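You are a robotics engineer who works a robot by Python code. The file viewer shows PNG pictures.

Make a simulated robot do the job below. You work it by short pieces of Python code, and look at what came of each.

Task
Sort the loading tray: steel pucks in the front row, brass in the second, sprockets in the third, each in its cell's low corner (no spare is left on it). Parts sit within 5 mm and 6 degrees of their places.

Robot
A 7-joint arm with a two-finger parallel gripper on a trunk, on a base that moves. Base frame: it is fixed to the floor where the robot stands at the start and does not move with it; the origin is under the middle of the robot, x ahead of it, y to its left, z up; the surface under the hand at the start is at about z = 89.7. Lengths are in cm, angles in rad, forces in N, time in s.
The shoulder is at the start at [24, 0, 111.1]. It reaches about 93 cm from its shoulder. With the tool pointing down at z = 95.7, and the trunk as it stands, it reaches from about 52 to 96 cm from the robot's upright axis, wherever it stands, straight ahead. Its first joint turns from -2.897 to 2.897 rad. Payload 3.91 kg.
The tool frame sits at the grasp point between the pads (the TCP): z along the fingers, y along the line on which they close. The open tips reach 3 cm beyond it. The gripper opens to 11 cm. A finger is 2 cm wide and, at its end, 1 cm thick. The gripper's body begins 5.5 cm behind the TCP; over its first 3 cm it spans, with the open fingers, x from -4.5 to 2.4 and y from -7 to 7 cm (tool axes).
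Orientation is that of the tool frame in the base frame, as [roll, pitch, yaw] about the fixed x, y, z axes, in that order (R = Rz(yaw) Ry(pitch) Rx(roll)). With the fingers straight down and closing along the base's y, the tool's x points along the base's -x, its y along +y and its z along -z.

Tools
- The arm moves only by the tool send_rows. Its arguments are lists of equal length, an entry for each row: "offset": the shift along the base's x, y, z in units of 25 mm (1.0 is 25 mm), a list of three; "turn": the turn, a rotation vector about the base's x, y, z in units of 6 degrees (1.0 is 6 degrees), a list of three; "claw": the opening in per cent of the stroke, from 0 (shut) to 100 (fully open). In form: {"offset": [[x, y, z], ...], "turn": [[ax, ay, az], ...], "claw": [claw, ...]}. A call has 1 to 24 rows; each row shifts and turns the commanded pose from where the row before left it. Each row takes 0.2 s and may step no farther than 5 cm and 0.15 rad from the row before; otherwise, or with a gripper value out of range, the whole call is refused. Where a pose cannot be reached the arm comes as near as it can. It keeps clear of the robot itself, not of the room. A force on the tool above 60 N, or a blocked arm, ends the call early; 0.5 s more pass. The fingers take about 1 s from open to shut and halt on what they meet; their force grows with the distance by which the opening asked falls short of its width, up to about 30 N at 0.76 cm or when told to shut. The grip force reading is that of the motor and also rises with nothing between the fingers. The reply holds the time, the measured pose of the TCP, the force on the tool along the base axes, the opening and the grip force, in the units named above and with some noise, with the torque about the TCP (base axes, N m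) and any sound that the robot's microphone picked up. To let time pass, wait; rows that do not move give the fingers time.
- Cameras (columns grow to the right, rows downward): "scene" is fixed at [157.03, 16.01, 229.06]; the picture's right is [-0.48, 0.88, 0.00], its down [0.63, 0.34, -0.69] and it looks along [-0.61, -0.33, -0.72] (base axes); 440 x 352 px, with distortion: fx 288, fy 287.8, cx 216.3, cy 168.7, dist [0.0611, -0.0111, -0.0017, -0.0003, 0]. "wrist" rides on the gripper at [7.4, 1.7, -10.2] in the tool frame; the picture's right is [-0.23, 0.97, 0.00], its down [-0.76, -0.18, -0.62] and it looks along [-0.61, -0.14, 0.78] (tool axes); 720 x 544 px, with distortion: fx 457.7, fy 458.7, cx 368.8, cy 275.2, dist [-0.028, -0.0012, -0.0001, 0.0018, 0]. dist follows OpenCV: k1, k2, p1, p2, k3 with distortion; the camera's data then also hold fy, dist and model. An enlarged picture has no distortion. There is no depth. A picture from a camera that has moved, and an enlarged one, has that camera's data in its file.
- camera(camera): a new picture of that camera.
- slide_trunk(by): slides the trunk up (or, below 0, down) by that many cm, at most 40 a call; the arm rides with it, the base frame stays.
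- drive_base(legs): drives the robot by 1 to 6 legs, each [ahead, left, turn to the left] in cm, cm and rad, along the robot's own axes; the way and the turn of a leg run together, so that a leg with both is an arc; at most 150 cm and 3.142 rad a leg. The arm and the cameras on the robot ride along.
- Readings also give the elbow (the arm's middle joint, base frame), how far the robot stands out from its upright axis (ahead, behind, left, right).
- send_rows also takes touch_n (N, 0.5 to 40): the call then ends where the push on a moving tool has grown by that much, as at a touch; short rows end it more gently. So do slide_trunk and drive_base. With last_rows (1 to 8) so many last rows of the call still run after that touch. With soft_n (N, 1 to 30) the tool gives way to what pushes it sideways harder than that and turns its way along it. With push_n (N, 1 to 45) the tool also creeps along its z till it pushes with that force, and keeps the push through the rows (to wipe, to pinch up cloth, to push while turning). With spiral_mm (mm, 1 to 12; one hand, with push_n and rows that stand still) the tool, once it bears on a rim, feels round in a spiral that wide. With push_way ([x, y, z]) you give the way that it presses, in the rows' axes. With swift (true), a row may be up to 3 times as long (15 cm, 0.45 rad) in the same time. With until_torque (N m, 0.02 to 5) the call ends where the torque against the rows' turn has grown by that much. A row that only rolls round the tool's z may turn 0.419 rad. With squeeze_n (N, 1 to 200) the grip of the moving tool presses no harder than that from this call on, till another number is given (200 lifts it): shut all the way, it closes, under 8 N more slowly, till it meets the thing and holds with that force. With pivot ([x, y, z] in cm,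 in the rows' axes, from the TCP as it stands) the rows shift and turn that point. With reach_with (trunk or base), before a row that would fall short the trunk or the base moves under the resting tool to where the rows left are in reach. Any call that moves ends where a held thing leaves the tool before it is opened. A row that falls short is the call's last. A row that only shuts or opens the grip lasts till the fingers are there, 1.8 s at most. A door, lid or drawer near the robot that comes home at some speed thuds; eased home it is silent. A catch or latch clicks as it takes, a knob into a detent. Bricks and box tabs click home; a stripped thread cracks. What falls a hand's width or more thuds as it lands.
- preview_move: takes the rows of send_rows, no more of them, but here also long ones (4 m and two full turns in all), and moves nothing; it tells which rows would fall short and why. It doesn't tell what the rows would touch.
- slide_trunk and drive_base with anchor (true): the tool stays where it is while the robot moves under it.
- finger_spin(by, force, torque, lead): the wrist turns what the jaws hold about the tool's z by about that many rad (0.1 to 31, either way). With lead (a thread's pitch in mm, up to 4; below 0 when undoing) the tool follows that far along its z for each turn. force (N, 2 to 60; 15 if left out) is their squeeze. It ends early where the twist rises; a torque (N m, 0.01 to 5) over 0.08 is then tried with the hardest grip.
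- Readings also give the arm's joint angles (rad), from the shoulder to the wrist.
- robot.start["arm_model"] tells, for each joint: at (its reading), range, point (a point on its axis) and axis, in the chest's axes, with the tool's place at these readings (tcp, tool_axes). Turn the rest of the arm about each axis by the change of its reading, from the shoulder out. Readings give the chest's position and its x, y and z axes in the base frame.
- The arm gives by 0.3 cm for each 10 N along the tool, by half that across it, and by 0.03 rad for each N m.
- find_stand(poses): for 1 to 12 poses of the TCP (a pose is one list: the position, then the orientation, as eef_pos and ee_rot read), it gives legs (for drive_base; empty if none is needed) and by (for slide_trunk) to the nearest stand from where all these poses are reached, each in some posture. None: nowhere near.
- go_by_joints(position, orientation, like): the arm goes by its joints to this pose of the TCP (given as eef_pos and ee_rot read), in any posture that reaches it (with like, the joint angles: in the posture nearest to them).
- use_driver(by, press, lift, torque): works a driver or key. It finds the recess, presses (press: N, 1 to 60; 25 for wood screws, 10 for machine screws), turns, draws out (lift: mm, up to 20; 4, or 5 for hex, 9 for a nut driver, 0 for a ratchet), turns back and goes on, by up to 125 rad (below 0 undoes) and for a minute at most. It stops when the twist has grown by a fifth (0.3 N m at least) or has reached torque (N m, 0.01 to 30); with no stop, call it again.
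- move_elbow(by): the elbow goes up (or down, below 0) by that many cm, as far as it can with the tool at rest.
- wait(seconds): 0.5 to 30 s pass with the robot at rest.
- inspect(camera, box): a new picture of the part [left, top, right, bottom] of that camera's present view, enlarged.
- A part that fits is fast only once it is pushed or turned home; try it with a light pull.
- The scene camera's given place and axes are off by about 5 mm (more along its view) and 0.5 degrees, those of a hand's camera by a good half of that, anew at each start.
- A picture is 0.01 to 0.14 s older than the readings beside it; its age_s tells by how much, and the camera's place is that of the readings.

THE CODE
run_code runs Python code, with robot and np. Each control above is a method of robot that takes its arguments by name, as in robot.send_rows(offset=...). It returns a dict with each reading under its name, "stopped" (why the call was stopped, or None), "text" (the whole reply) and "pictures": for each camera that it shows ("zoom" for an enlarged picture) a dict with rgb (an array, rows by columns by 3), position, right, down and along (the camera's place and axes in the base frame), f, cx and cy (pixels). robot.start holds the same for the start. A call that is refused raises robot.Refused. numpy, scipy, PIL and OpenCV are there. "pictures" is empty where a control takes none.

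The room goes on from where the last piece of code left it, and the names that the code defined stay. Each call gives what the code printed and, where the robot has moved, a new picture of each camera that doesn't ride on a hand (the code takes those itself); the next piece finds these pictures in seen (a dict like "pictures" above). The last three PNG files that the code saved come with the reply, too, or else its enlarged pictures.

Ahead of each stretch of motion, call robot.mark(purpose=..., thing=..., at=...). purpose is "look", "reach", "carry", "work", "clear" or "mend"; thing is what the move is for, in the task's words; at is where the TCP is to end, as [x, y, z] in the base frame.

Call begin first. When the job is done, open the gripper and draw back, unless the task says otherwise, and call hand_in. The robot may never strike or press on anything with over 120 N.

Request:
begin()

```text
The code runs in /workdir/runs/start0.
t: 0.0
eef_pos: [55.52, -1.96, 119.94]
ee_rot: [-3.141, 0.0, 3.141]
ft_force: [-0.1, -0.5, 0.3]
ft_torque: [-0.01, -0.01, 0.01]
finger_gap: 10.99
grasp_force: 0.1
joint angles: [-1.08, 1.913, 0.89, 2.061, 0.906, 1.944, 1.909]
elbow: [42.34, 28.18, 125.34]
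trunk travel left (down, up): [-62.6, 5.7]
robot x, y, heading: [0.01, -0.33, -0.001]
stands out: [60.1, 34.0, 34.6, 34.0]
chest position: [14.01, 0.03, 111.11]
chest axes: [[1.0, 0.0, 0.0], [0.0, 1.0, 0.0], [0.0, 0.0, 1.0]]
at 0 s; pictures: scene
```

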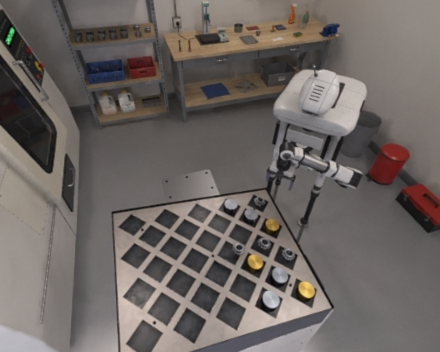

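```python
import json
from PIL import Image
print({k:(v if k not in('pictures',) else list(v.keys())) for k,v in robot.start.items()})
r=robot.inspect(camera='scene',box=[100,170,340,352])
Image.fromarray(r['pictures']['zoom']['rgb']).save('z1.png')
print(r['text'])
r=robot.inspect(camera='scene',box=[210,185,330,320])
Image.fromarray(r['pictures']['zoom']['rgb']).save('z2.png')
r=robot.camera(camera='wrist')
print(r['text'])
Image.fromarray(r['pictures']['wrist']['rgb']).save('w.png')
print({k:v for k,v in r['pictures']['wrist'].items() if k!='rgb'})
```

```text
{'stopped': None, 'text': 't: 0.0\neef_pos: [55.52, -1.96, 119.94]\nee_rot: [-3.141, 0.0, 3.141]\nft_force: [-0.1, -0.5, 0.3]\nft_torque: [-0.01, -0.01, 0.01]\nfinger_gap: 10.99\ngrasp_force: 0.1\njoint angles: [-1.08, 1.913, 0.89, 2.061, 0.906, 1.944, 1.909]\nelbow: [42.34, 28.18, 125.34]\ntrunk travel left (down, up): [-62.6, 5.7]\nrobot x, y, heading: [0.01, -0.33, -0.001]\nstands out: [60.1, 34.0, 34.6, 34.0]\nchest position: [14.01, 0.03, 111.11]\nchest axes: [[1.0, 0.0, 0.0], [0.0, 1.0, 0.0], [0.0, 0.0, 1.0]]', 't': 0.0, 'eef_pos': [55.52, -1.96, 119.94], 'ee_rot': [-3.141, 0.0, 3.141], 'ft_force': [-0.1, -0.5, 0.3], 'ft_torque': [-0.01, -0.01, 0.01], 'finger_gap': 10.99, 'grasp_force': 0.1, 'joint angles': [-1.08, 1.913, 0.89, 2.061, 0.906, 1.944, 1.909], 'elbow': [42.34, 28.18, 125.34], 'trunk travel left (down, up)': [-62.6, 5.7], 'robot x, y, heading': [0.01, -0.33, -0.001], 'stands out': [60.1, 34.0, 34.6, 34.0], 'chest position': [14.01, 0.03, 111.11], 'chest axes': [[1.0, 0.0, 0.0], [0.0, 1.0, 0.0], [0.0, 0.0, 1.0]], 'pictures': ['scene', 'wrist'], 'arm_model': {'at': [-1.08088, 1.91306, 0.89029, 2.06054, 0.90565, 1.94412, 1.90939], 'range': [[-2.86234, 2.86234], [-1.15192, 2.16421], [-2.56563, 2.56563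], [0.03491, 2.56563], [-2.86234, 2.86234], [-2.00713, 2.00713], [-3.00197, 3.00197]], 'point': [[10.0, 0.0, 10.0], [10.0, 0.0, 0.0], [14.79, 8.98, 3.62], [28.03, 27.97, 14.17], [33.94, 19.53, 20.41], [41.51, -1.97, 29.35], [41.51, -1.97, 22.35]], 'axis': [[0.0, 0.0, -1.0], [0.8824, -0.4706, 0.0], [0.4433, 0.8312, 0.3356], [0.6779, -0.0659, -0.7322], [0.309, -0.8782, 0.3652], [0.9432, 0.3321, 0.0005], [0.0006, -0.0003, -1.0]], 'slides': [False, False, False, False, False, False, False], 'tcp': [41.52, -1.97, 8.85], 'tool_axes': [[-1.0, 0.0001, -0.0006], [0.0001, 1.0, -0.0003], [0.0006, -0.0003, -1.0]]}}
1.85 times; it has an f, cx and cy of its own
taken
{'position': array([ 48.1 ,  -0.23, 130.09]), 'right': array([ 2.265e-01,  9.740e-01, -9.000e-04]), 'down': array([ 0.7622, -0.1767,  0.6227]), 'along': array([ 0.6064, -0.1417, -0.7824]), 'f': 457.7, 'cx': 368.8, 'cy': 275.2, 'fy': 458.7, 'dist': array([-0.028 , -0.0012, -0.0001,  0.0018,  0.    ]), 'model': 'radial', 'age_s': 0.1}
at 0 s; pictures: z1.png, z2.png, w.png
```

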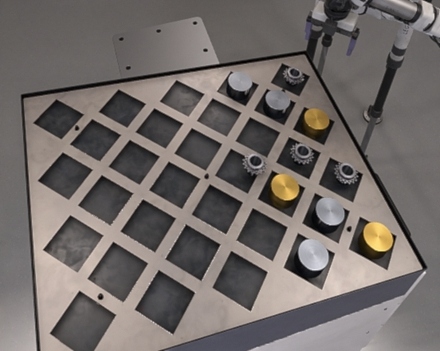

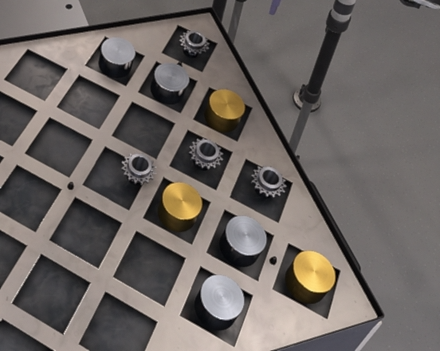

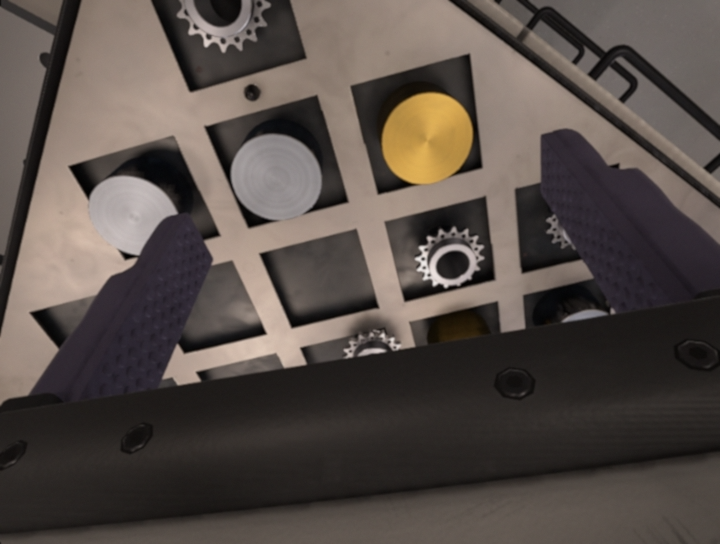

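```python
import cv2
S=robot.start['pictures']['scene']
print({k:v for k,v in S.items() if k!='rgb'})
r=robot.inspect(camera='scene',box=[215,190,288,248])
Z=r['pictures']['zoom']
print(r['text'],Z['rgb'].shape,{k:v for k,v in Z.items() if k!='rgb'})
def proj(c,P):
    P=np.asarray(P,float); d=P-np.asarray(c['position'])
    x=d@np.asarray(c['right']);y=d@np.asarray(c['down']);z=d@np.asarray(c['along'])
    x=x/z;y=y/z
    if c.get('dist') is not None:
        k1,k2,p1,p2,k3=c['dist'];r2=x*x+y*y;f=1+k1*r2+k2*r2**2+k3*r2**3
        x,y=x*f+2*p1*x*y+p2*(r2+2*x*x),y*f+p1*(r2+2*y*y)+2*p2*x*y
    return np.stack([c['cx']+c['f']*x,c['cy']+c.get('fy',c['f'])*y],-1)
def ray(c,uv):
    uv=np.asarray(uv,float)
    xd=(uv[...,0]-c['cx'])/c['f'];yd=(uv[...,1]-c['cy'])/c.get('fy',c['f'])
    x,y=xd,yd
    if c.get('dist') is not None:
        k1,k2,p1,p2,k3=c['dist']
        for i in range(12):
            r2=x*x+y*y;f=1+k1*r2+k2*r2**2+k3*r2**3
            x,y=(xd-(2*p1*x*y+p2*(r2+2*x*x)))/f,(yd-(p1*(r2+2*y*y)+2*p2*x*y))/f
    d=x[...,None]*np.asarray(c['right'])+y[...,None]*np.asarray(c['down'])+np.asarray(c['along'])
    return d/np.linalg.norm(d,axis=-1,keepdims=True)
def mosaic(cam,base,box,s=6,n=1):
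    # virtual undistorted camera with the base camera's axes
    l,t,rr,b=box
    H,W=base['rgb'].shape[:2]
    V=dict(position=base['position'],right=base['right'],down=base['down'],along=base['along'],f=base['f']*s,cx=(base['cx']-l)*s,cy=(base['cy']-t)*s)
    w,h=int((rr-l)*s),int((b-t)*s)
    uu,vv=np.meshgrid(np.arange(w),np.arange(h))
    D=ray(V,np.stack([uu,vv],-1))
    acc=np.zeros((h,w,3));wt=np.zeros((h,w))
    tw,th=W/s,H/s
    nx=max(1,int(np.ceil((rr-l-tw)/(tw*.8)))+1);ny=max(1,int(np.ceil((b-t-th)/(th*.8)))+1)
    for x0 in np.linspace(l,rr-tw,nx):
        for y0 in np.linspace(t,b-th,ny):
          for k in range(n):
            Z=robot.inspect(camera=cam,box=[float(max(0,x0)),float(max(0,y0)),float(min(W,x0+tw)),float(min(H,y0+th))])['pictures']['zoom']
            m=proj(Z,np.asarray(Z['position'])+D*100).astype(np.float32)
            im=cv2.remap(Z['rgb'],m[...,0],m[...,1],cv2.INTER_CUBIC)
            hh,ww=Z['rgb'].shape[:2]
            e=np.clip(np.minimum(np.minimum(m[...,0]-2,ww-3-m[...,0]),np.minimum(m[...,1]-2,hh-3-m[...,1])),0,30)
            acc+=im*e[...,None];wt+=e
    V['rgb']=np.clip(acc/np.maximum(wt,1e-6)[...,None],0,255).astype(np.uint8)
    return V
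M0=mosaic('scene',S,[105,180,340,352],6)
Image.fromarray(M0['rgb']).save('m0.png')
```

```text
{'position': array([157.03,  16.01, 229.06]), 'right': array([-0.4762,  0.8793,  0.    ]), 'down': array([ 0.6325,  0.3426, -0.6947]), 'along': array([-0.6108, -0.3308, -0.7193]), 'f': 288.0, 'cx': 216.3, 'cy': 168.7, 'fy': 287.8, 'dist': array([ 0.0611, -0.0111, -0.0017, -0.0003,  0.    ]), 'model': 'radial', 'age_s': 0.117}
6.04 times; it has an f, cx and cy of its own (351, 440, 3) {'position': array([157.03,  16.01, 229.06]), 'right': array([-0.4762,  0.8793,  0.    ]), 'down': array([ 0.6325,  0.3426, -0.6947]), 'along': array([-0.6108, -0.3308, -0.7193]), 'f': 1740.5, 'cx': 7.9, 'cy': -128.3, 'age_s': 0.117}
at 0 s; pictures: m0.png
```

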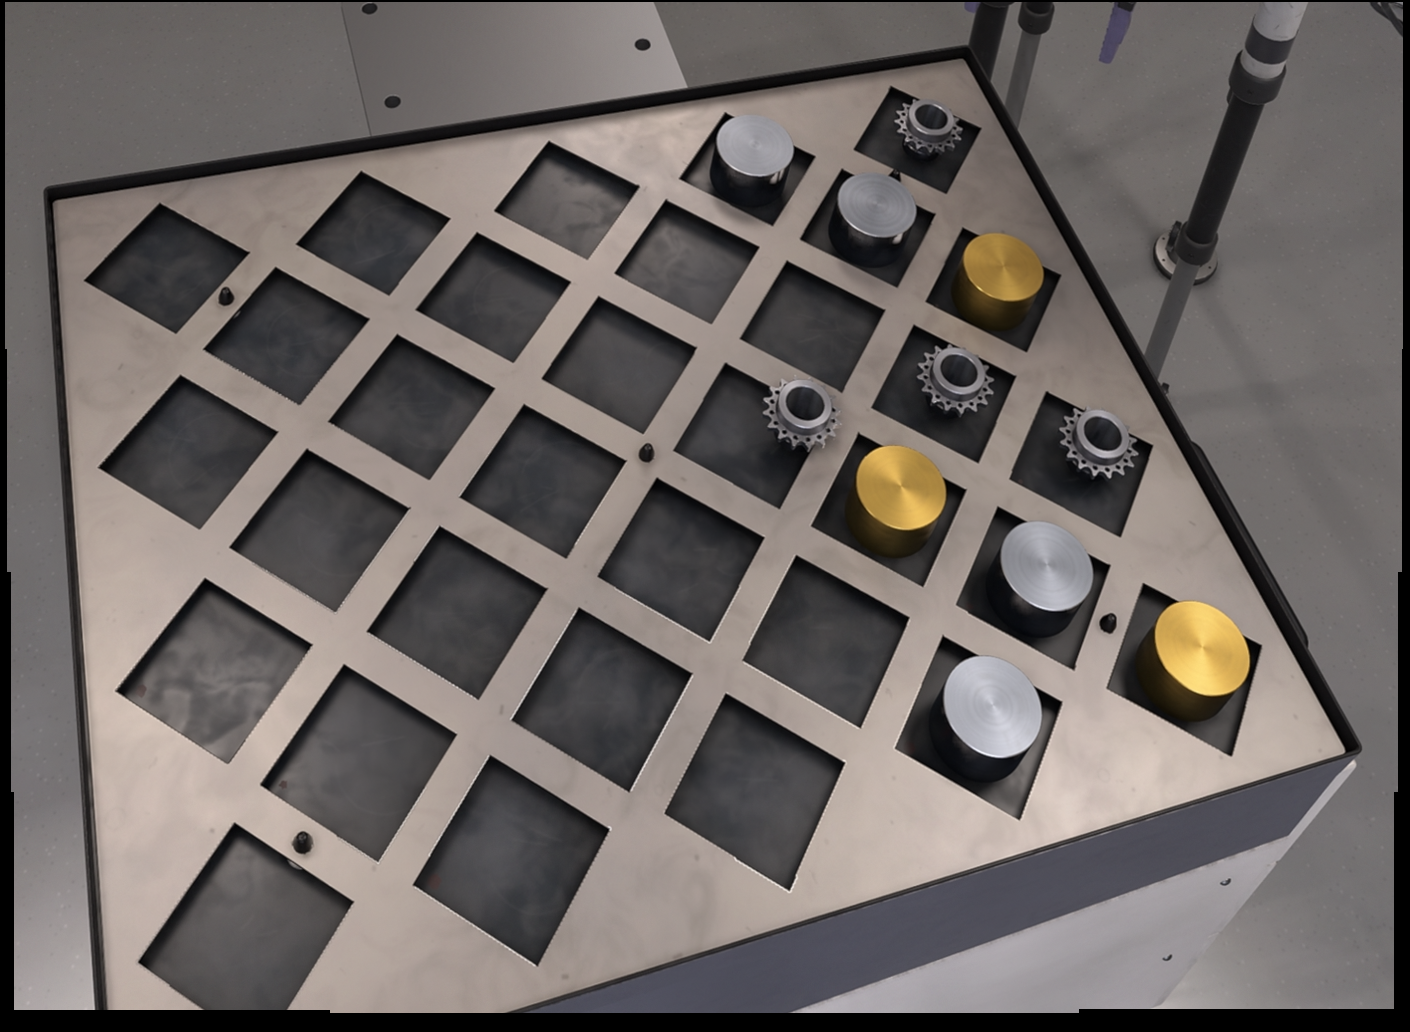

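```python
W0=robot.camera(camera='wrist')['pictures']['wrist']
MW0=mosaic('wrist',W0,[0,0,720,420],2)
Image.fromarray(MW0['rgb']).save('mw0.png')
Image.fromarray(M0['rgb'][280:560,650:1180]).resize((1590,840),Image.BICUBIC).save('c1.png')
MA=mosaic('scene',S,[0,0,440,352],3)
Image.fromarray(MA['rgb']).save('ma.png')
```

```text
at 0 s; pictures: mw0.png, c1.png, ma.png
```

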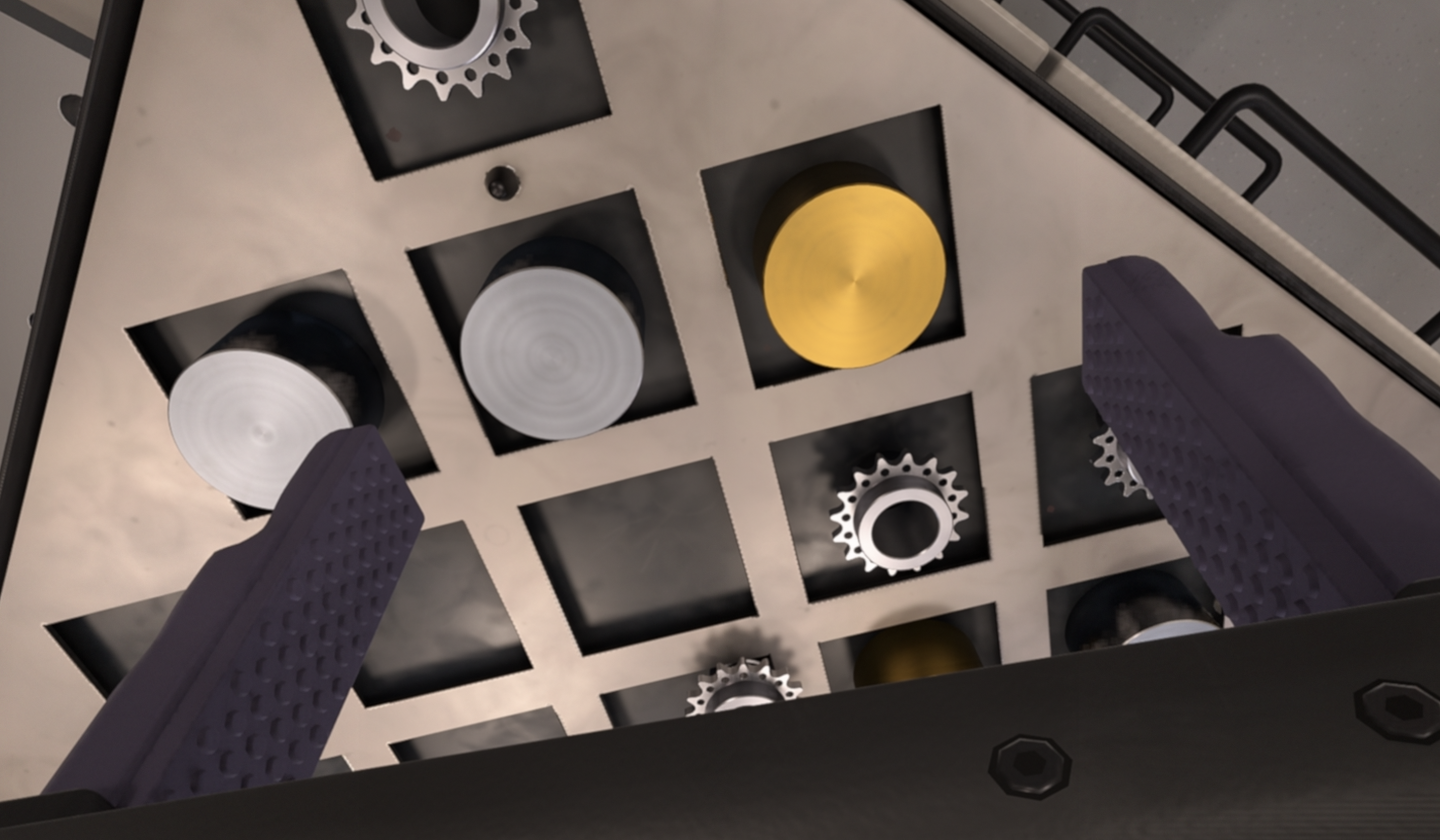

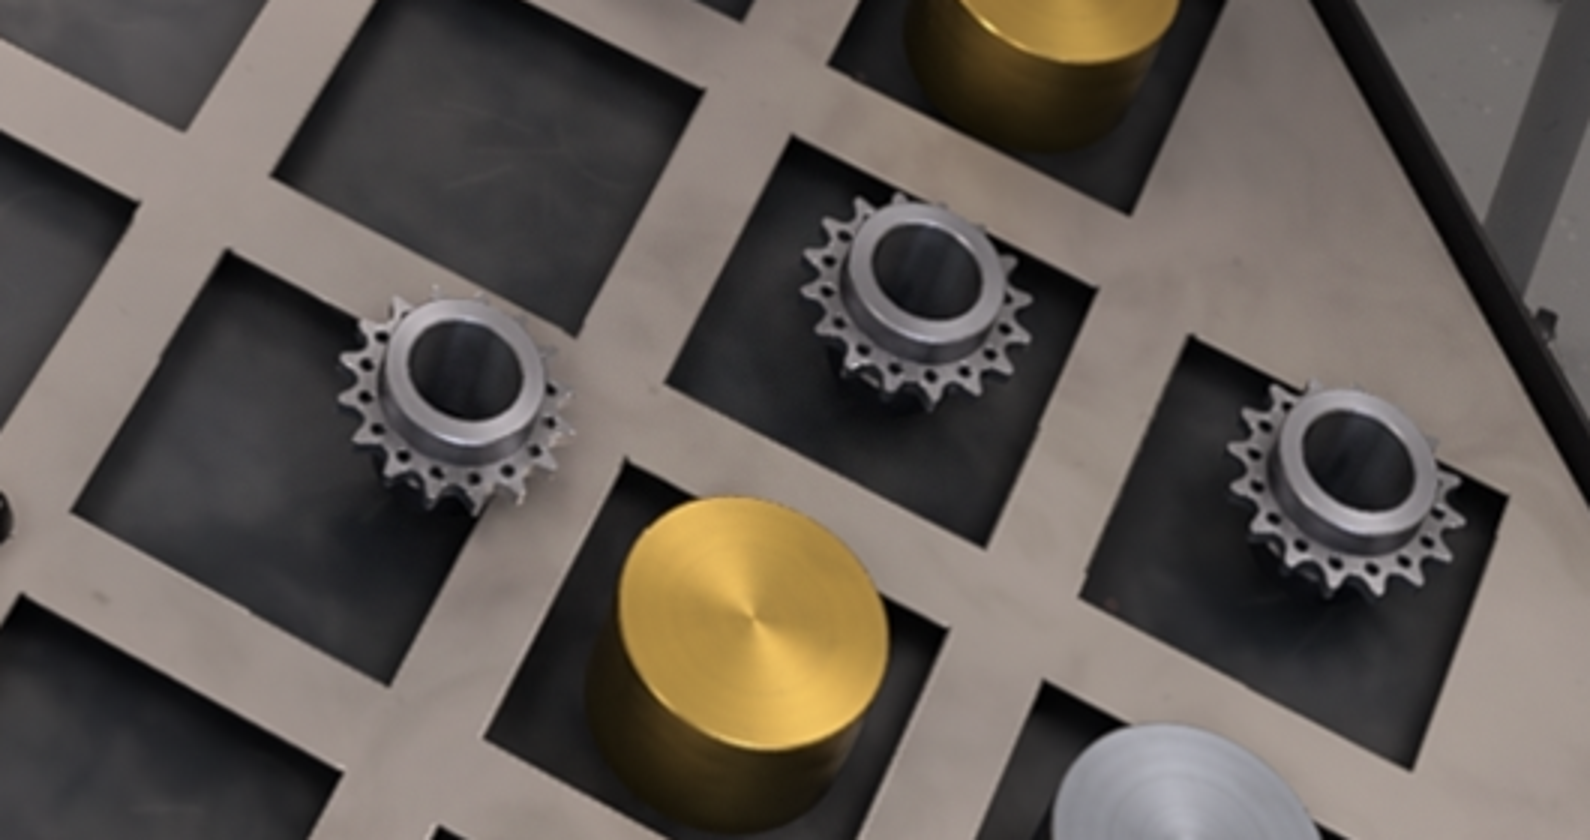

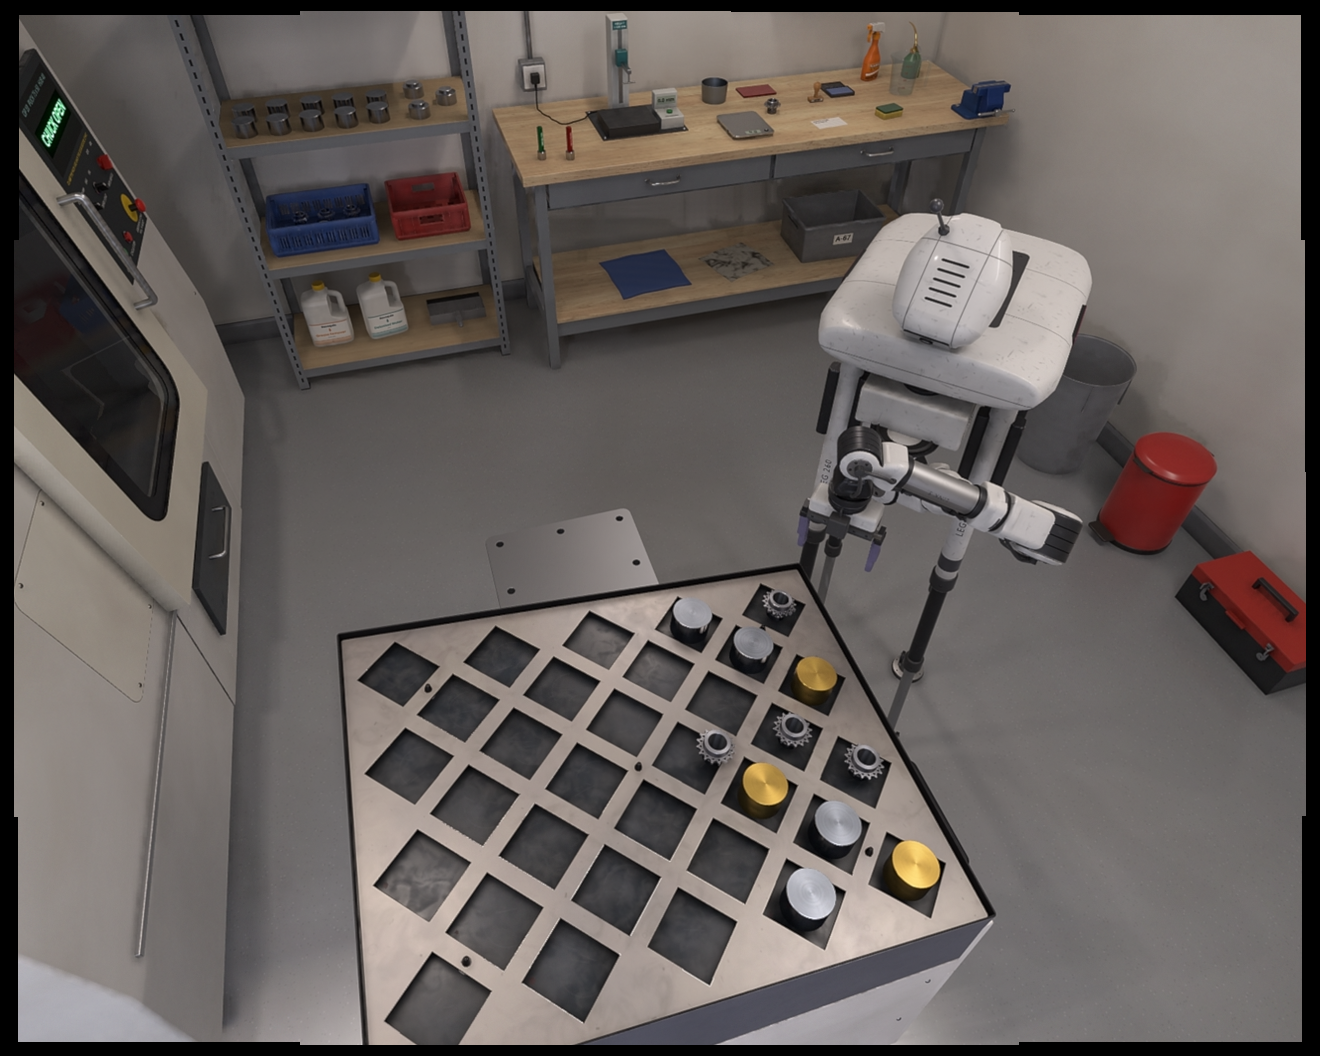

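```python
from scipy.optimize import least_squares
from scipy.spatial.transform import Rotation as Rot
np.set_printoptions(precision=3,suppress=True,linewidth=160)
sg=[(-1,-1),(-1,1),(1,1),(1,-1)]
sc={(0,0):[(890,87),(981,127),(947,192),(854,150)],(2,0):[(787,261),(885,309),(843,392),(740,338)],
(4,-4):[(160,203),(249,253),(177,333),(85,281)],(3,3):[(1143,583),(1262,646),(1231,755),(1107,688)],
(5,1):[(726,694),(845,762),(791,890),(665,813)],(6,-2):[(205,578),(312,645),(228,763),(116,691)]}
wc={(0,0):[None,None,(611,114),(376,181)],(1,0):[(407,251),(634,188),(697,404),(495,456)],(1,1):[(700,171),(941,105),(966,336),(756,389)],
(1,-1):[(124,329),(344,269),(440,471),(245,520)],(2,0):[(519,506),(713,457),(759,616),(583,656)],(2,1):[(769,442),(972,392),(991,560),(809,603)]}
def tray(g,u,v,w=0):
    R=Rot.from_rotvec(g[3:6]).as_matrix()
    return g[:3]+np.stack(np.broadcast_arrays(u,v,w),-1).astype(float)@R.T
def adj(c,e):
    R=Rot.from_rotvec(e[3:6]).as_matrix()
    d=dict(c);d['position']=np.asarray(c['position'])+e[:3]
    for k in('right','down','along'):d[k]=R@np.asarray(c[k])
    return d
def res(p):
    g=p[:8];out=[]
    for cam,obs,e in((M0,sc,p[8:14]),(MW0,wc,p[14:20])):
        c=adj(cam,e)
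        for (i,j),cs in obs.items():
            for s,uv in zip(sg,cs):
                if uv is None:continue
                out+=list((proj(c,tray(g,i*g[6]+s[0]*g[7]/2,j*g[6]+s[1]*g[7]/2))-uv)/1.0)
    out+=list(p[8:11]/.5)+list(p[11:14]/.008)+list(p[14:17]/.3)+list(p[17:20]/.005)
    return np.array(out)
p0=np.r_[52,0,89,0,0,0,12,9,np.zeros(12)]
f=least_squares(res,p0);print(f.x,np.std(f.fun));print(f.fun)
g=f.x[:8];R=Rot.from_rotvec(g[3:6]).as_matrix();print(R,np.degrees(np.arccos(R[2,2])))
for ij in [(0,0),(1,1),(2,2),(3,3),(1,0),(2,1),(3,2),(1,-1),(2,0),(3,1),(4,2),(3,0)]:
    print(ij,tray(g,ij[0]*g[6],ij[1]*g[6]))
```

```text
[ 50.895 -12.188  90.767  -0.09   -0.085   0.006  12.896  10.008  -0.145   0.186   0.128  -0.002   0.007  -0.001   0.052  -0.067  -0.046   0.003  -0.
  -0.002] 0.7010561323637282
[ 1.525 -1.03   0.264  0.709 -0.729  1.873 -0.478 -0.54   0.076 -0.531 -0.015  0.748 -1.366 -0.285  0.157  0.854  0.089 -0.222  0.645 -0.715 -1.045  0.73
 -1.346 -0.451  0.499 -0.397 -0.434 -1.252  0.296  0.649  0.891  0.203  0.222 -1.161  0.462  0.41  -1.651 -0.426 -0.201  0.496  0.562  0.095  0.798 -0.482
  0.042  0.634  0.812  0.121  1.42   0.285 -0.373 -0.073 -0.695  0.099  0.014  0.493 -0.084  0.658  0.943  0.137  1.303 -1.008 -0.671 -0.726 -0.177 -0.222
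  0.129  0.49   0.987 -0.555 -1.836 -0.266 -0.833 -0.32   1.382  0.061 -1.12   0.314 -0.734  0.409 -0.851 -0.912  0.598  0.638  0.497  1.01   0.021  0.057
 -0.509 -0.217  0.43  -0.118 -0.291  0.372  0.257 -0.282  0.928 -0.175  0.174 -0.223 -0.154  0.503 -0.012 -0.343]
[[ 0.996 -0.002 -0.085]
 [ 0.01   0.996  0.089]
 [ 0.085 -0.09   0.992]] 7.090200621541141
(0, 0) [ 50.895 -12.188  90.767]
(1, 1) [63.719  0.779 90.705]
(2, 2) [76.543 13.745 90.642]
(3, 3) [89.367 26.712 90.58 ]
(1, 0) [ 63.743 -12.065  91.861]
(2, 1) [76.567  0.902 91.799]
(3, 2) [89.391 13.868 91.736]
(1, -1) [ 63.768 -24.909  93.017]
(2, 0) [ 76.592 -11.942  92.955]
(3, 1) [89.416  1.025 92.892]
(4, 2) [102.24   13.991  92.83 ]
(3, 0) [ 89.44  -11.819  94.049]
at 0 s; pictures: none, as the robot has not moved
```

```python
def crop(M,box,k):
    l,t,r_,b=box
    return Image.fromarray(M['rgb'][t:b,l:r_]).resize((int((r_-l)*k),int((b-t)*k)),Image.BICUBIC)
M1=mosaic('scene',S,[205,185,330,325],6,n=3)
Image.fromarray(M1['rgb']).resize((1500,1680),Image.BICUBIC).save('m1.png')
crop(M1,(230,40,400,180),7).save('c2.png')
MW1=mosaic('wrist',W0,[330,180,530,370],6)
Image.fromarray(MW1['rgb']).save('mw1.png')
```

```text
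at 0 s; pictures: m1.png, c2.png, mw1.png
```

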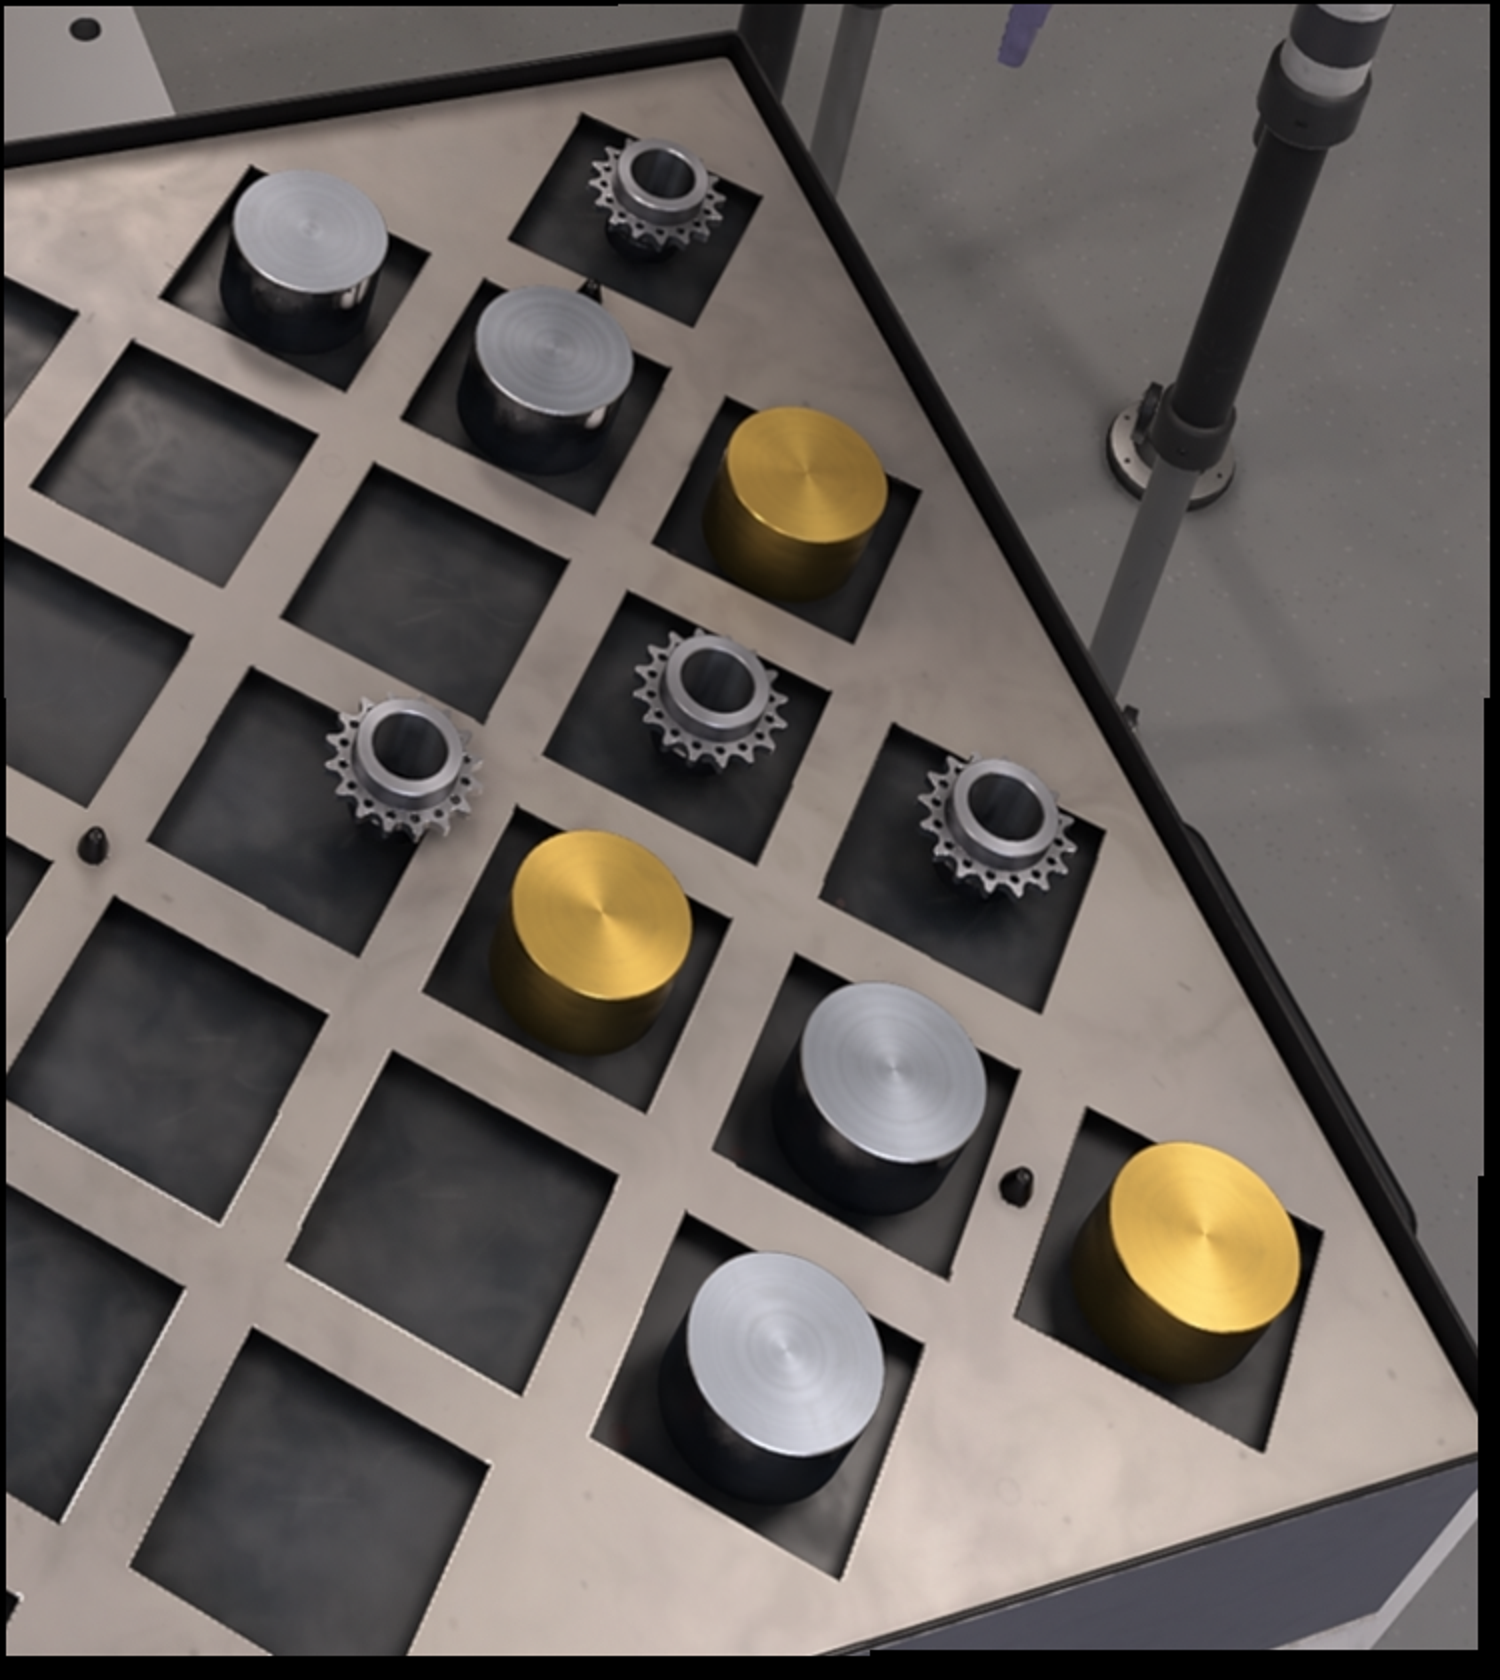

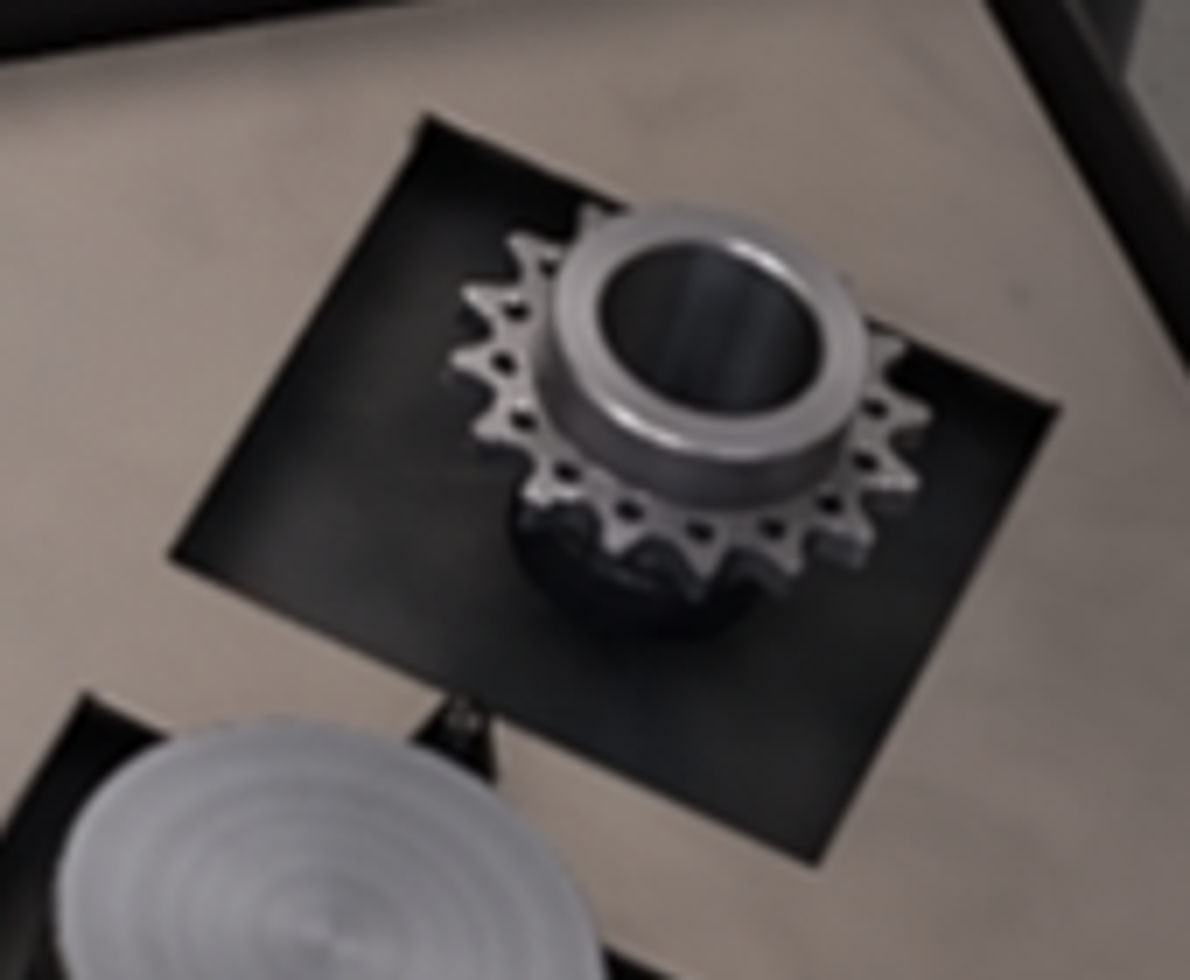

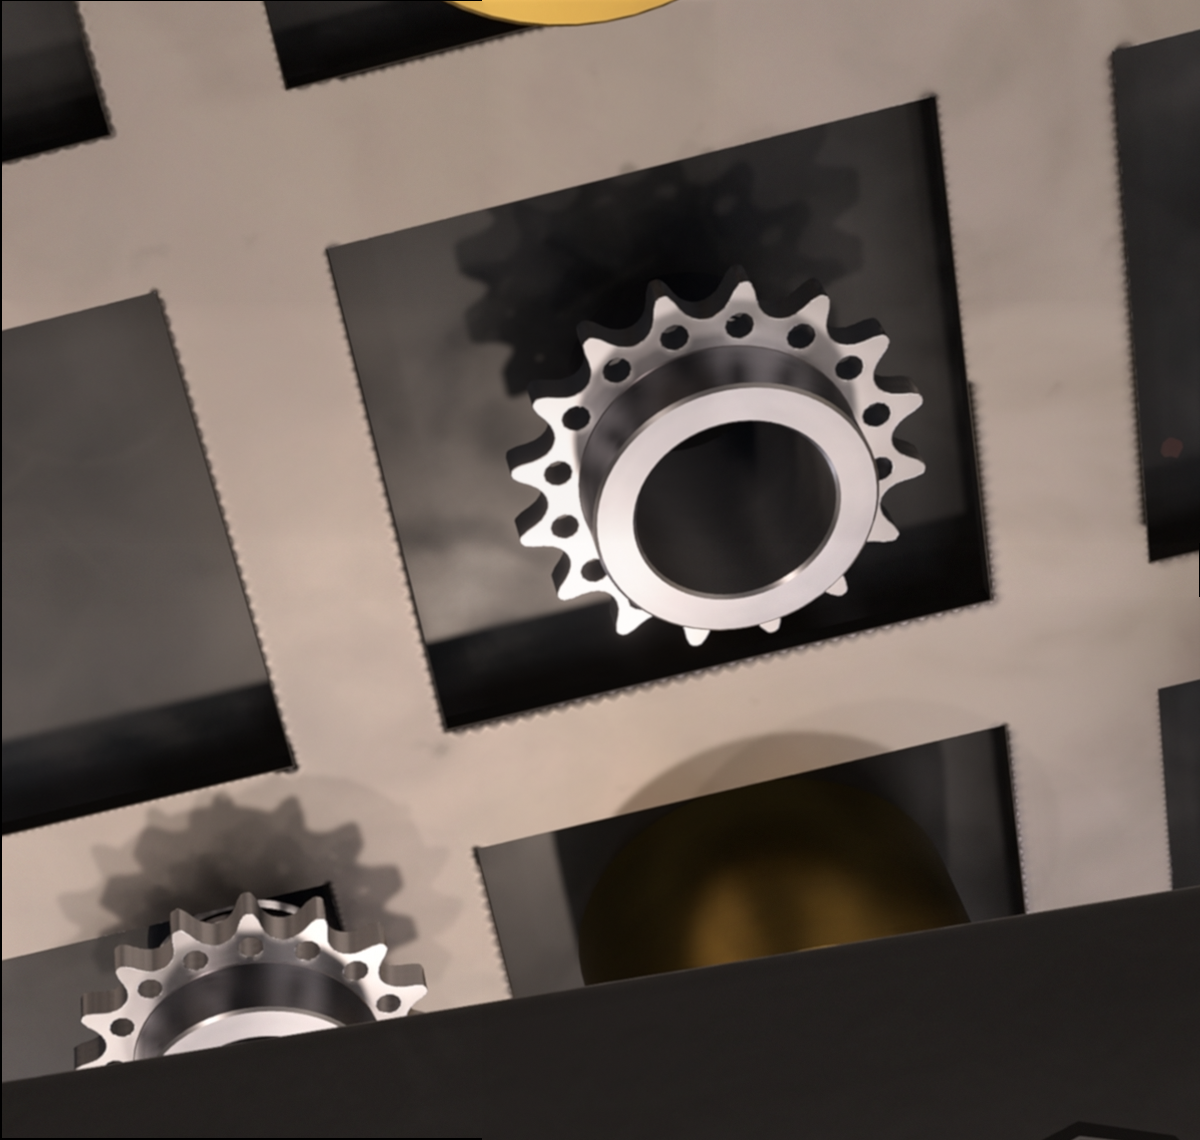

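```python
from scipy.ndimage import map_coordinates, gaussian_filter
CELL=dict(A0=(0,0),A1=(1,1),A2=(2,2),A3=(3,3),B0=(1,0),B1=(2,1),B2=(3,2),C0=(1,-1),C1=(2,0),C2=(3,1),C3=(4,2),D1=(3,0),D0=(2,-1),D2=(4,1))
ALL=[]
for row in range(9):
    for k in range(4 if row%2==0 else 3):
        ALL.append(((row+1)//2+k,-(row//2)+k))
def gray(c):
    if 'g' not in c: c['g']=gaussian_filter(c['rgb'].astype(float).mean(-1),0.7)
    return c['g']
def edge_find(c,cg,P,Pn,rng=5,sign=1,thr=6):
    # P: 3d points, Pn: 3d points a bit along the normal; returns uv, image normal, ok
    a=proj(c,P);b=proj(c,Pn);n=b-a;n/=np.linalg.norm(n,axis=1,keepdims=True)
    t=np.arange(-rng,rng+.01,.25)
    pts=a[:,None]+n[:,None]*t[None,:,None]
    H,W=cg.shape
    ins=(pts[...,0].min(1)>8)&(pts[...,0].max(1)<W-9)&(pts[...,1].min(1)>8)&(pts[...,1].max(1)<H-9)&(((P-c['position'])@c['along'])>1)
    v=map_coordinates(cg,[pts[...,1],pts[...,0]],order=1,mode='nearest')
    d=gaussian_filter(np.gradient(v,axis=1)*4,(0,2))
    d=d*sign if sign else abs(d)
    k=d.argmax(1);m=d.max(1);ok=ins&(m>thr)&(k>1)&(k<len(t)-2)
    kk=np.clip(k,1,len(t)-2);ii=np.arange(len(k))
    y0,y1,y2=d[ii,kk-1],d[ii,kk],d[ii,kk+1]
    off=np.clip(0.5*(y0-y2)/np.minimum(y0-2*y1+y2,-1e-9),-1,1)
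    tt=t[kk]+off*.25
    return a+n*tt[:,None],n,ok
def grid_samples(m=12):
    L=[]
    for (i,j) in ALL:
        for s in np.linspace(-.44,.44,m):
            L+=[(i,j,.5,s,1,0),(i,j,-.5,s,-1,0),(i,j,s,.5,0,1),(i,j,s,-.5,0,-1)]
    return np.array(L,float)
GS=grid_samples()
def gpts(g,L,e=0): return tray(g,L[:,0]*g[6]+L[:,2]*g[7]+e*L[:,4],L[:,1]*g[6]+L[:,3]*g[7]+e*L[:,5])
def grid_obs(c,g,rng=4):
    uv,n,ok=edge_find(c,gray(c),gpts(g,GS),gpts(g,GS,.1),rng,1)
    # true normal of the projected edge
    L2=GS.copy();L2[:,2]+=.01*abs(GS[:,5]);L2[:,3]+=.01*abs(GS[:,4])
    tg=proj(c,gpts(g,L2))-proj(c,gpts(g,GS));tg/=np.linalg.norm(tg,axis=1,keepdims=True)
    nn=np.stack([-tg[:,1],tg[:,0]],1);nn*=np.sign((nn*n).sum(1))[:,None]
    o=uv+nn*3.5;H,W=c['rgb'].shape[:2]
    col=c['rgb'][np.clip(np.nan_to_num(o[:,1]),0,H-1).astype(int),np.clip(np.nan_to_num(o[:,0]),0,W-1).astype(int)].astype(float)
    ok&=(col[:,0]>85)&(col[:,0]>col[:,2]*1.06)&(col[:,0]<col[:,2]*1.4)&(col[:,1]>col[:,2]*.98)
    return GS[ok],uv[ok],nn[ok]
eS=f.x[8:14];eW=f.x[14:20]
oS=grid_obs(adj(M0,eS),g);oW=grid_obs(adj(MW0,eW),g)
print(len(oS[0]),len(oW[0]))
def res(p):
    g=p[:8];out=[]
    for cam,o,e in((M0,oS,p[8:14]),(MW0,oW,p[14:20])):
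        out.append(((proj(adj(cam,e),gpts(g,o[0]))-o[1])*o[2]).sum(1))
    out+=[p[8:11]/.5,p[11:14]/.008,p[14:17]/.3,p[17:20]/.005]
    return np.concatenate(out)
f2=least_squares(res,f.x,loss='soft_l1');print(f2.x,np.std(f2.fun),np.median(abs(f2.fun)))
g=f2.x[:8];eS=f2.x[8:14];eW=f2.x[14:20]
cS=adj(M1,eS);cW=adj(MW0,eW)
def tri(obs):
    A=np.zeros((3,3));b=np.zeros(3)
    for c,uv in obs:
        d=ray(c,uv);Q=np.eye(3)-np.outer(d,d);A+=Q;b+=Q@c['position']
    P=np.linalg.solve(A,b);return P,[proj(c,P)-uv for c,uv in obs]
def totray(g,P): return (np.asarray(P)-g[:3])@Rot.from_rotvec(g[3:6]).as_matrix()
for nm,a,b in [('A1',(807,475),(855,283)),('B0',(555,349),(555,358)),('C0',(311,230),(262,432)),('B1',(717,680),(905,529))]:
    P,e=tri([(cS,np.array(a)/2-.25),(cW,np.array(b))]);print(nm,P,totray(g,P)-np.r_[np.array(CELL[nm])*g[6],0],e)
```

```text
1454 386
[ 50.895 -12.184  90.768  -0.089  -0.086   0.005  12.897  10.05   -0.083   0.219   0.056  -0.003   0.008  -0.002   0.029  -0.074  -0.02    0.003  -0.001
  -0.002] 0.41439536610921557 0.2459533541821059
A1 [63.54   1.124 94.146] [0.107 0.042 3.447] [array([-0.355,  0.006]), array([ 0.858, -0.263])]
B0 [ 63.393 -11.596  95.309] [-0.053  0.166  3.488] [array([0.137, 0.206]), array([-0.327,  0.126])]
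C0 [ 63.316 -24.509  96.401] [-0.152  0.104  3.436] [array([-0.263, -0.261]), array([ 1.097, -0.109])]
B1 [75.917  1.544 94.982] [-0.384  0.37   3.254] [array([0.123, 0.173]), array([-0.157,  0.088])]
at 0 s; pictures: none, as the robot has not moved
```

```python
TH=np.linspace(0,2*np.pi,90,endpoint=False)
def circ(g,cell,du,dv,r,w,th=TH):
    i,j=CELL[cell];return tray(g,i*g[6]+du+r*np.cos(th),j*g[6]+dv+r*np.sin(th),w)
def back(c,g,uv,w):
    R=Rot.from_rotvec(g[3:6]).as_matrix();o=totray(g,c['position']);d=ray(c,uv)@R
    return o+d*((w-o[2])/d[...,2])[...,None]
def fitcirc(c,g,cell,du,dv,r,w,sign,rngs=(8,4,3),thr=4,fixr=False):
    cg=gray(c);c0=np.array(CELL[cell])*g[6]
    for rng in rngs:
        uv,n,ok=edge_find(c,cg,circ(g,cell,du,dv,r,w),circ(g,cell,du,dv,r+.1,w),rng,sign,thr)
        if ok.sum()<8:return None
        q=back(c,g,uv[ok],w)[:,:2]-c0
        r0=r
        ff=least_squares(lambda p:np.r_[np.hypot(*(q-p[:2]).T)-p[2],(p[2]-r0)*(100 if fixr else 0)],[du,dv,r],loss='cauchy',f_scale=.03)
        du,dv,r=ff.x
    return np.array([du,dv,r,np.median(abs(ff.fun)),(abs(ff.fun)<.05).sum()])
guess=dict(A1=(807,475),B0=(555,349),C0=(311,230),C2=(602,915),B2=(893,1070),A3=(1205,1236),C3=(785,1351),A0=(662,175),B1=(717,680),A2=(1005,802),D1=(410,747))
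KIND=dict(A0='sprocket',A1='brass',A2='sprocket',A3='brass',B0='steel',B1='sprocket',B2='steel',C0='steel',C2='brass',C3='steel',D1='sprocket')
POS={}
for k,uv in guess.items():
    sp=KIND[k]=='sprocket';w=3.25 if sp else 3.45
    q=back(cS,g,np.array(uv)/2-.25,w)[:2]-np.array(CELL[k])*g[6]
    a=fitcirc(cS,g,k,*q,1.6 if sp else 3.6,w,1 if sp else -1)
    b=fitcirc(cW,g,k,*q,1.6 if sp else 3.6,w,1 if sp else -1) if k in('A1','B0','C0','B1','A0') else None
    POS[k]=a[:2]
    print(k,KIND[k],q,a,b)
im=cv2.resize((255*(M1['rgb']/255.)**.5).astype(np.uint8),None,fx=2,fy=2,interpolation=cv2.INTER_CUBIC)
for k in POS:
    sp=KIND[k]=='sprocket'
    for w,col in((-1.5,(255,0,0)),(-2,(0,255,0))):
        for p in proj(cS,circ(g,k,*POS[k],2.3 if sp else 3.5,w))[::3]: cv2.circle(im,tuple(np.round(p*2+.5).astype(int)),1,col,-1)
Image.fromarray(im).save('ov.png')
```

```text
A1 brass [0.104 0.076] [ 0.044  0.005  3.747  0.025 59.   ] [ 0.023 -0.008  3.716  0.007 88.   ]
B0 steel [-0.088  0.146] [-0.037  0.089  3.772  0.019 57.   ] [-0.082  0.079  3.751  0.016 83.   ]
C0 steel [-0.114  0.148] [-0.064  0.097  3.751  0.025 59.   ] [-0.074  0.093  3.716  0.018 63.   ]
C2 brass [-0.058  0.235] [-0.121  0.156  3.727  0.023 71.   ] None
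B2 steel [-0.045  0.082] [-0.016  0.073  3.737  0.018 79.   ] None
A3 brass [-0.039  0.183] [-0.059  0.139  3.723  0.016 87.   ] None
C3 steel [-0.082  0.109] [-0.042  0.099  3.728  0.016 84.   ] None
A0 sprocket [-0.375  0.48 ] [-0.473  0.473  1.619  0.013 78.   ] [-0.417  0.445  1.656  0.001 38.   ]
B1 sprocket [-0.385  0.36 ] [-0.378  0.369  1.624  0.017 77.   ] [-0.33   0.379  1.644  0.004 86.   ]
A2 sprocket [-1.502  0.409] [-1.296  0.485  1.629  0.018 84.   ] None
D1 sprocket [-3.017  3.063] [-3.055  3.017  1.626  0.016 86.   ] None
at 0 s; pictures: ov.png
```

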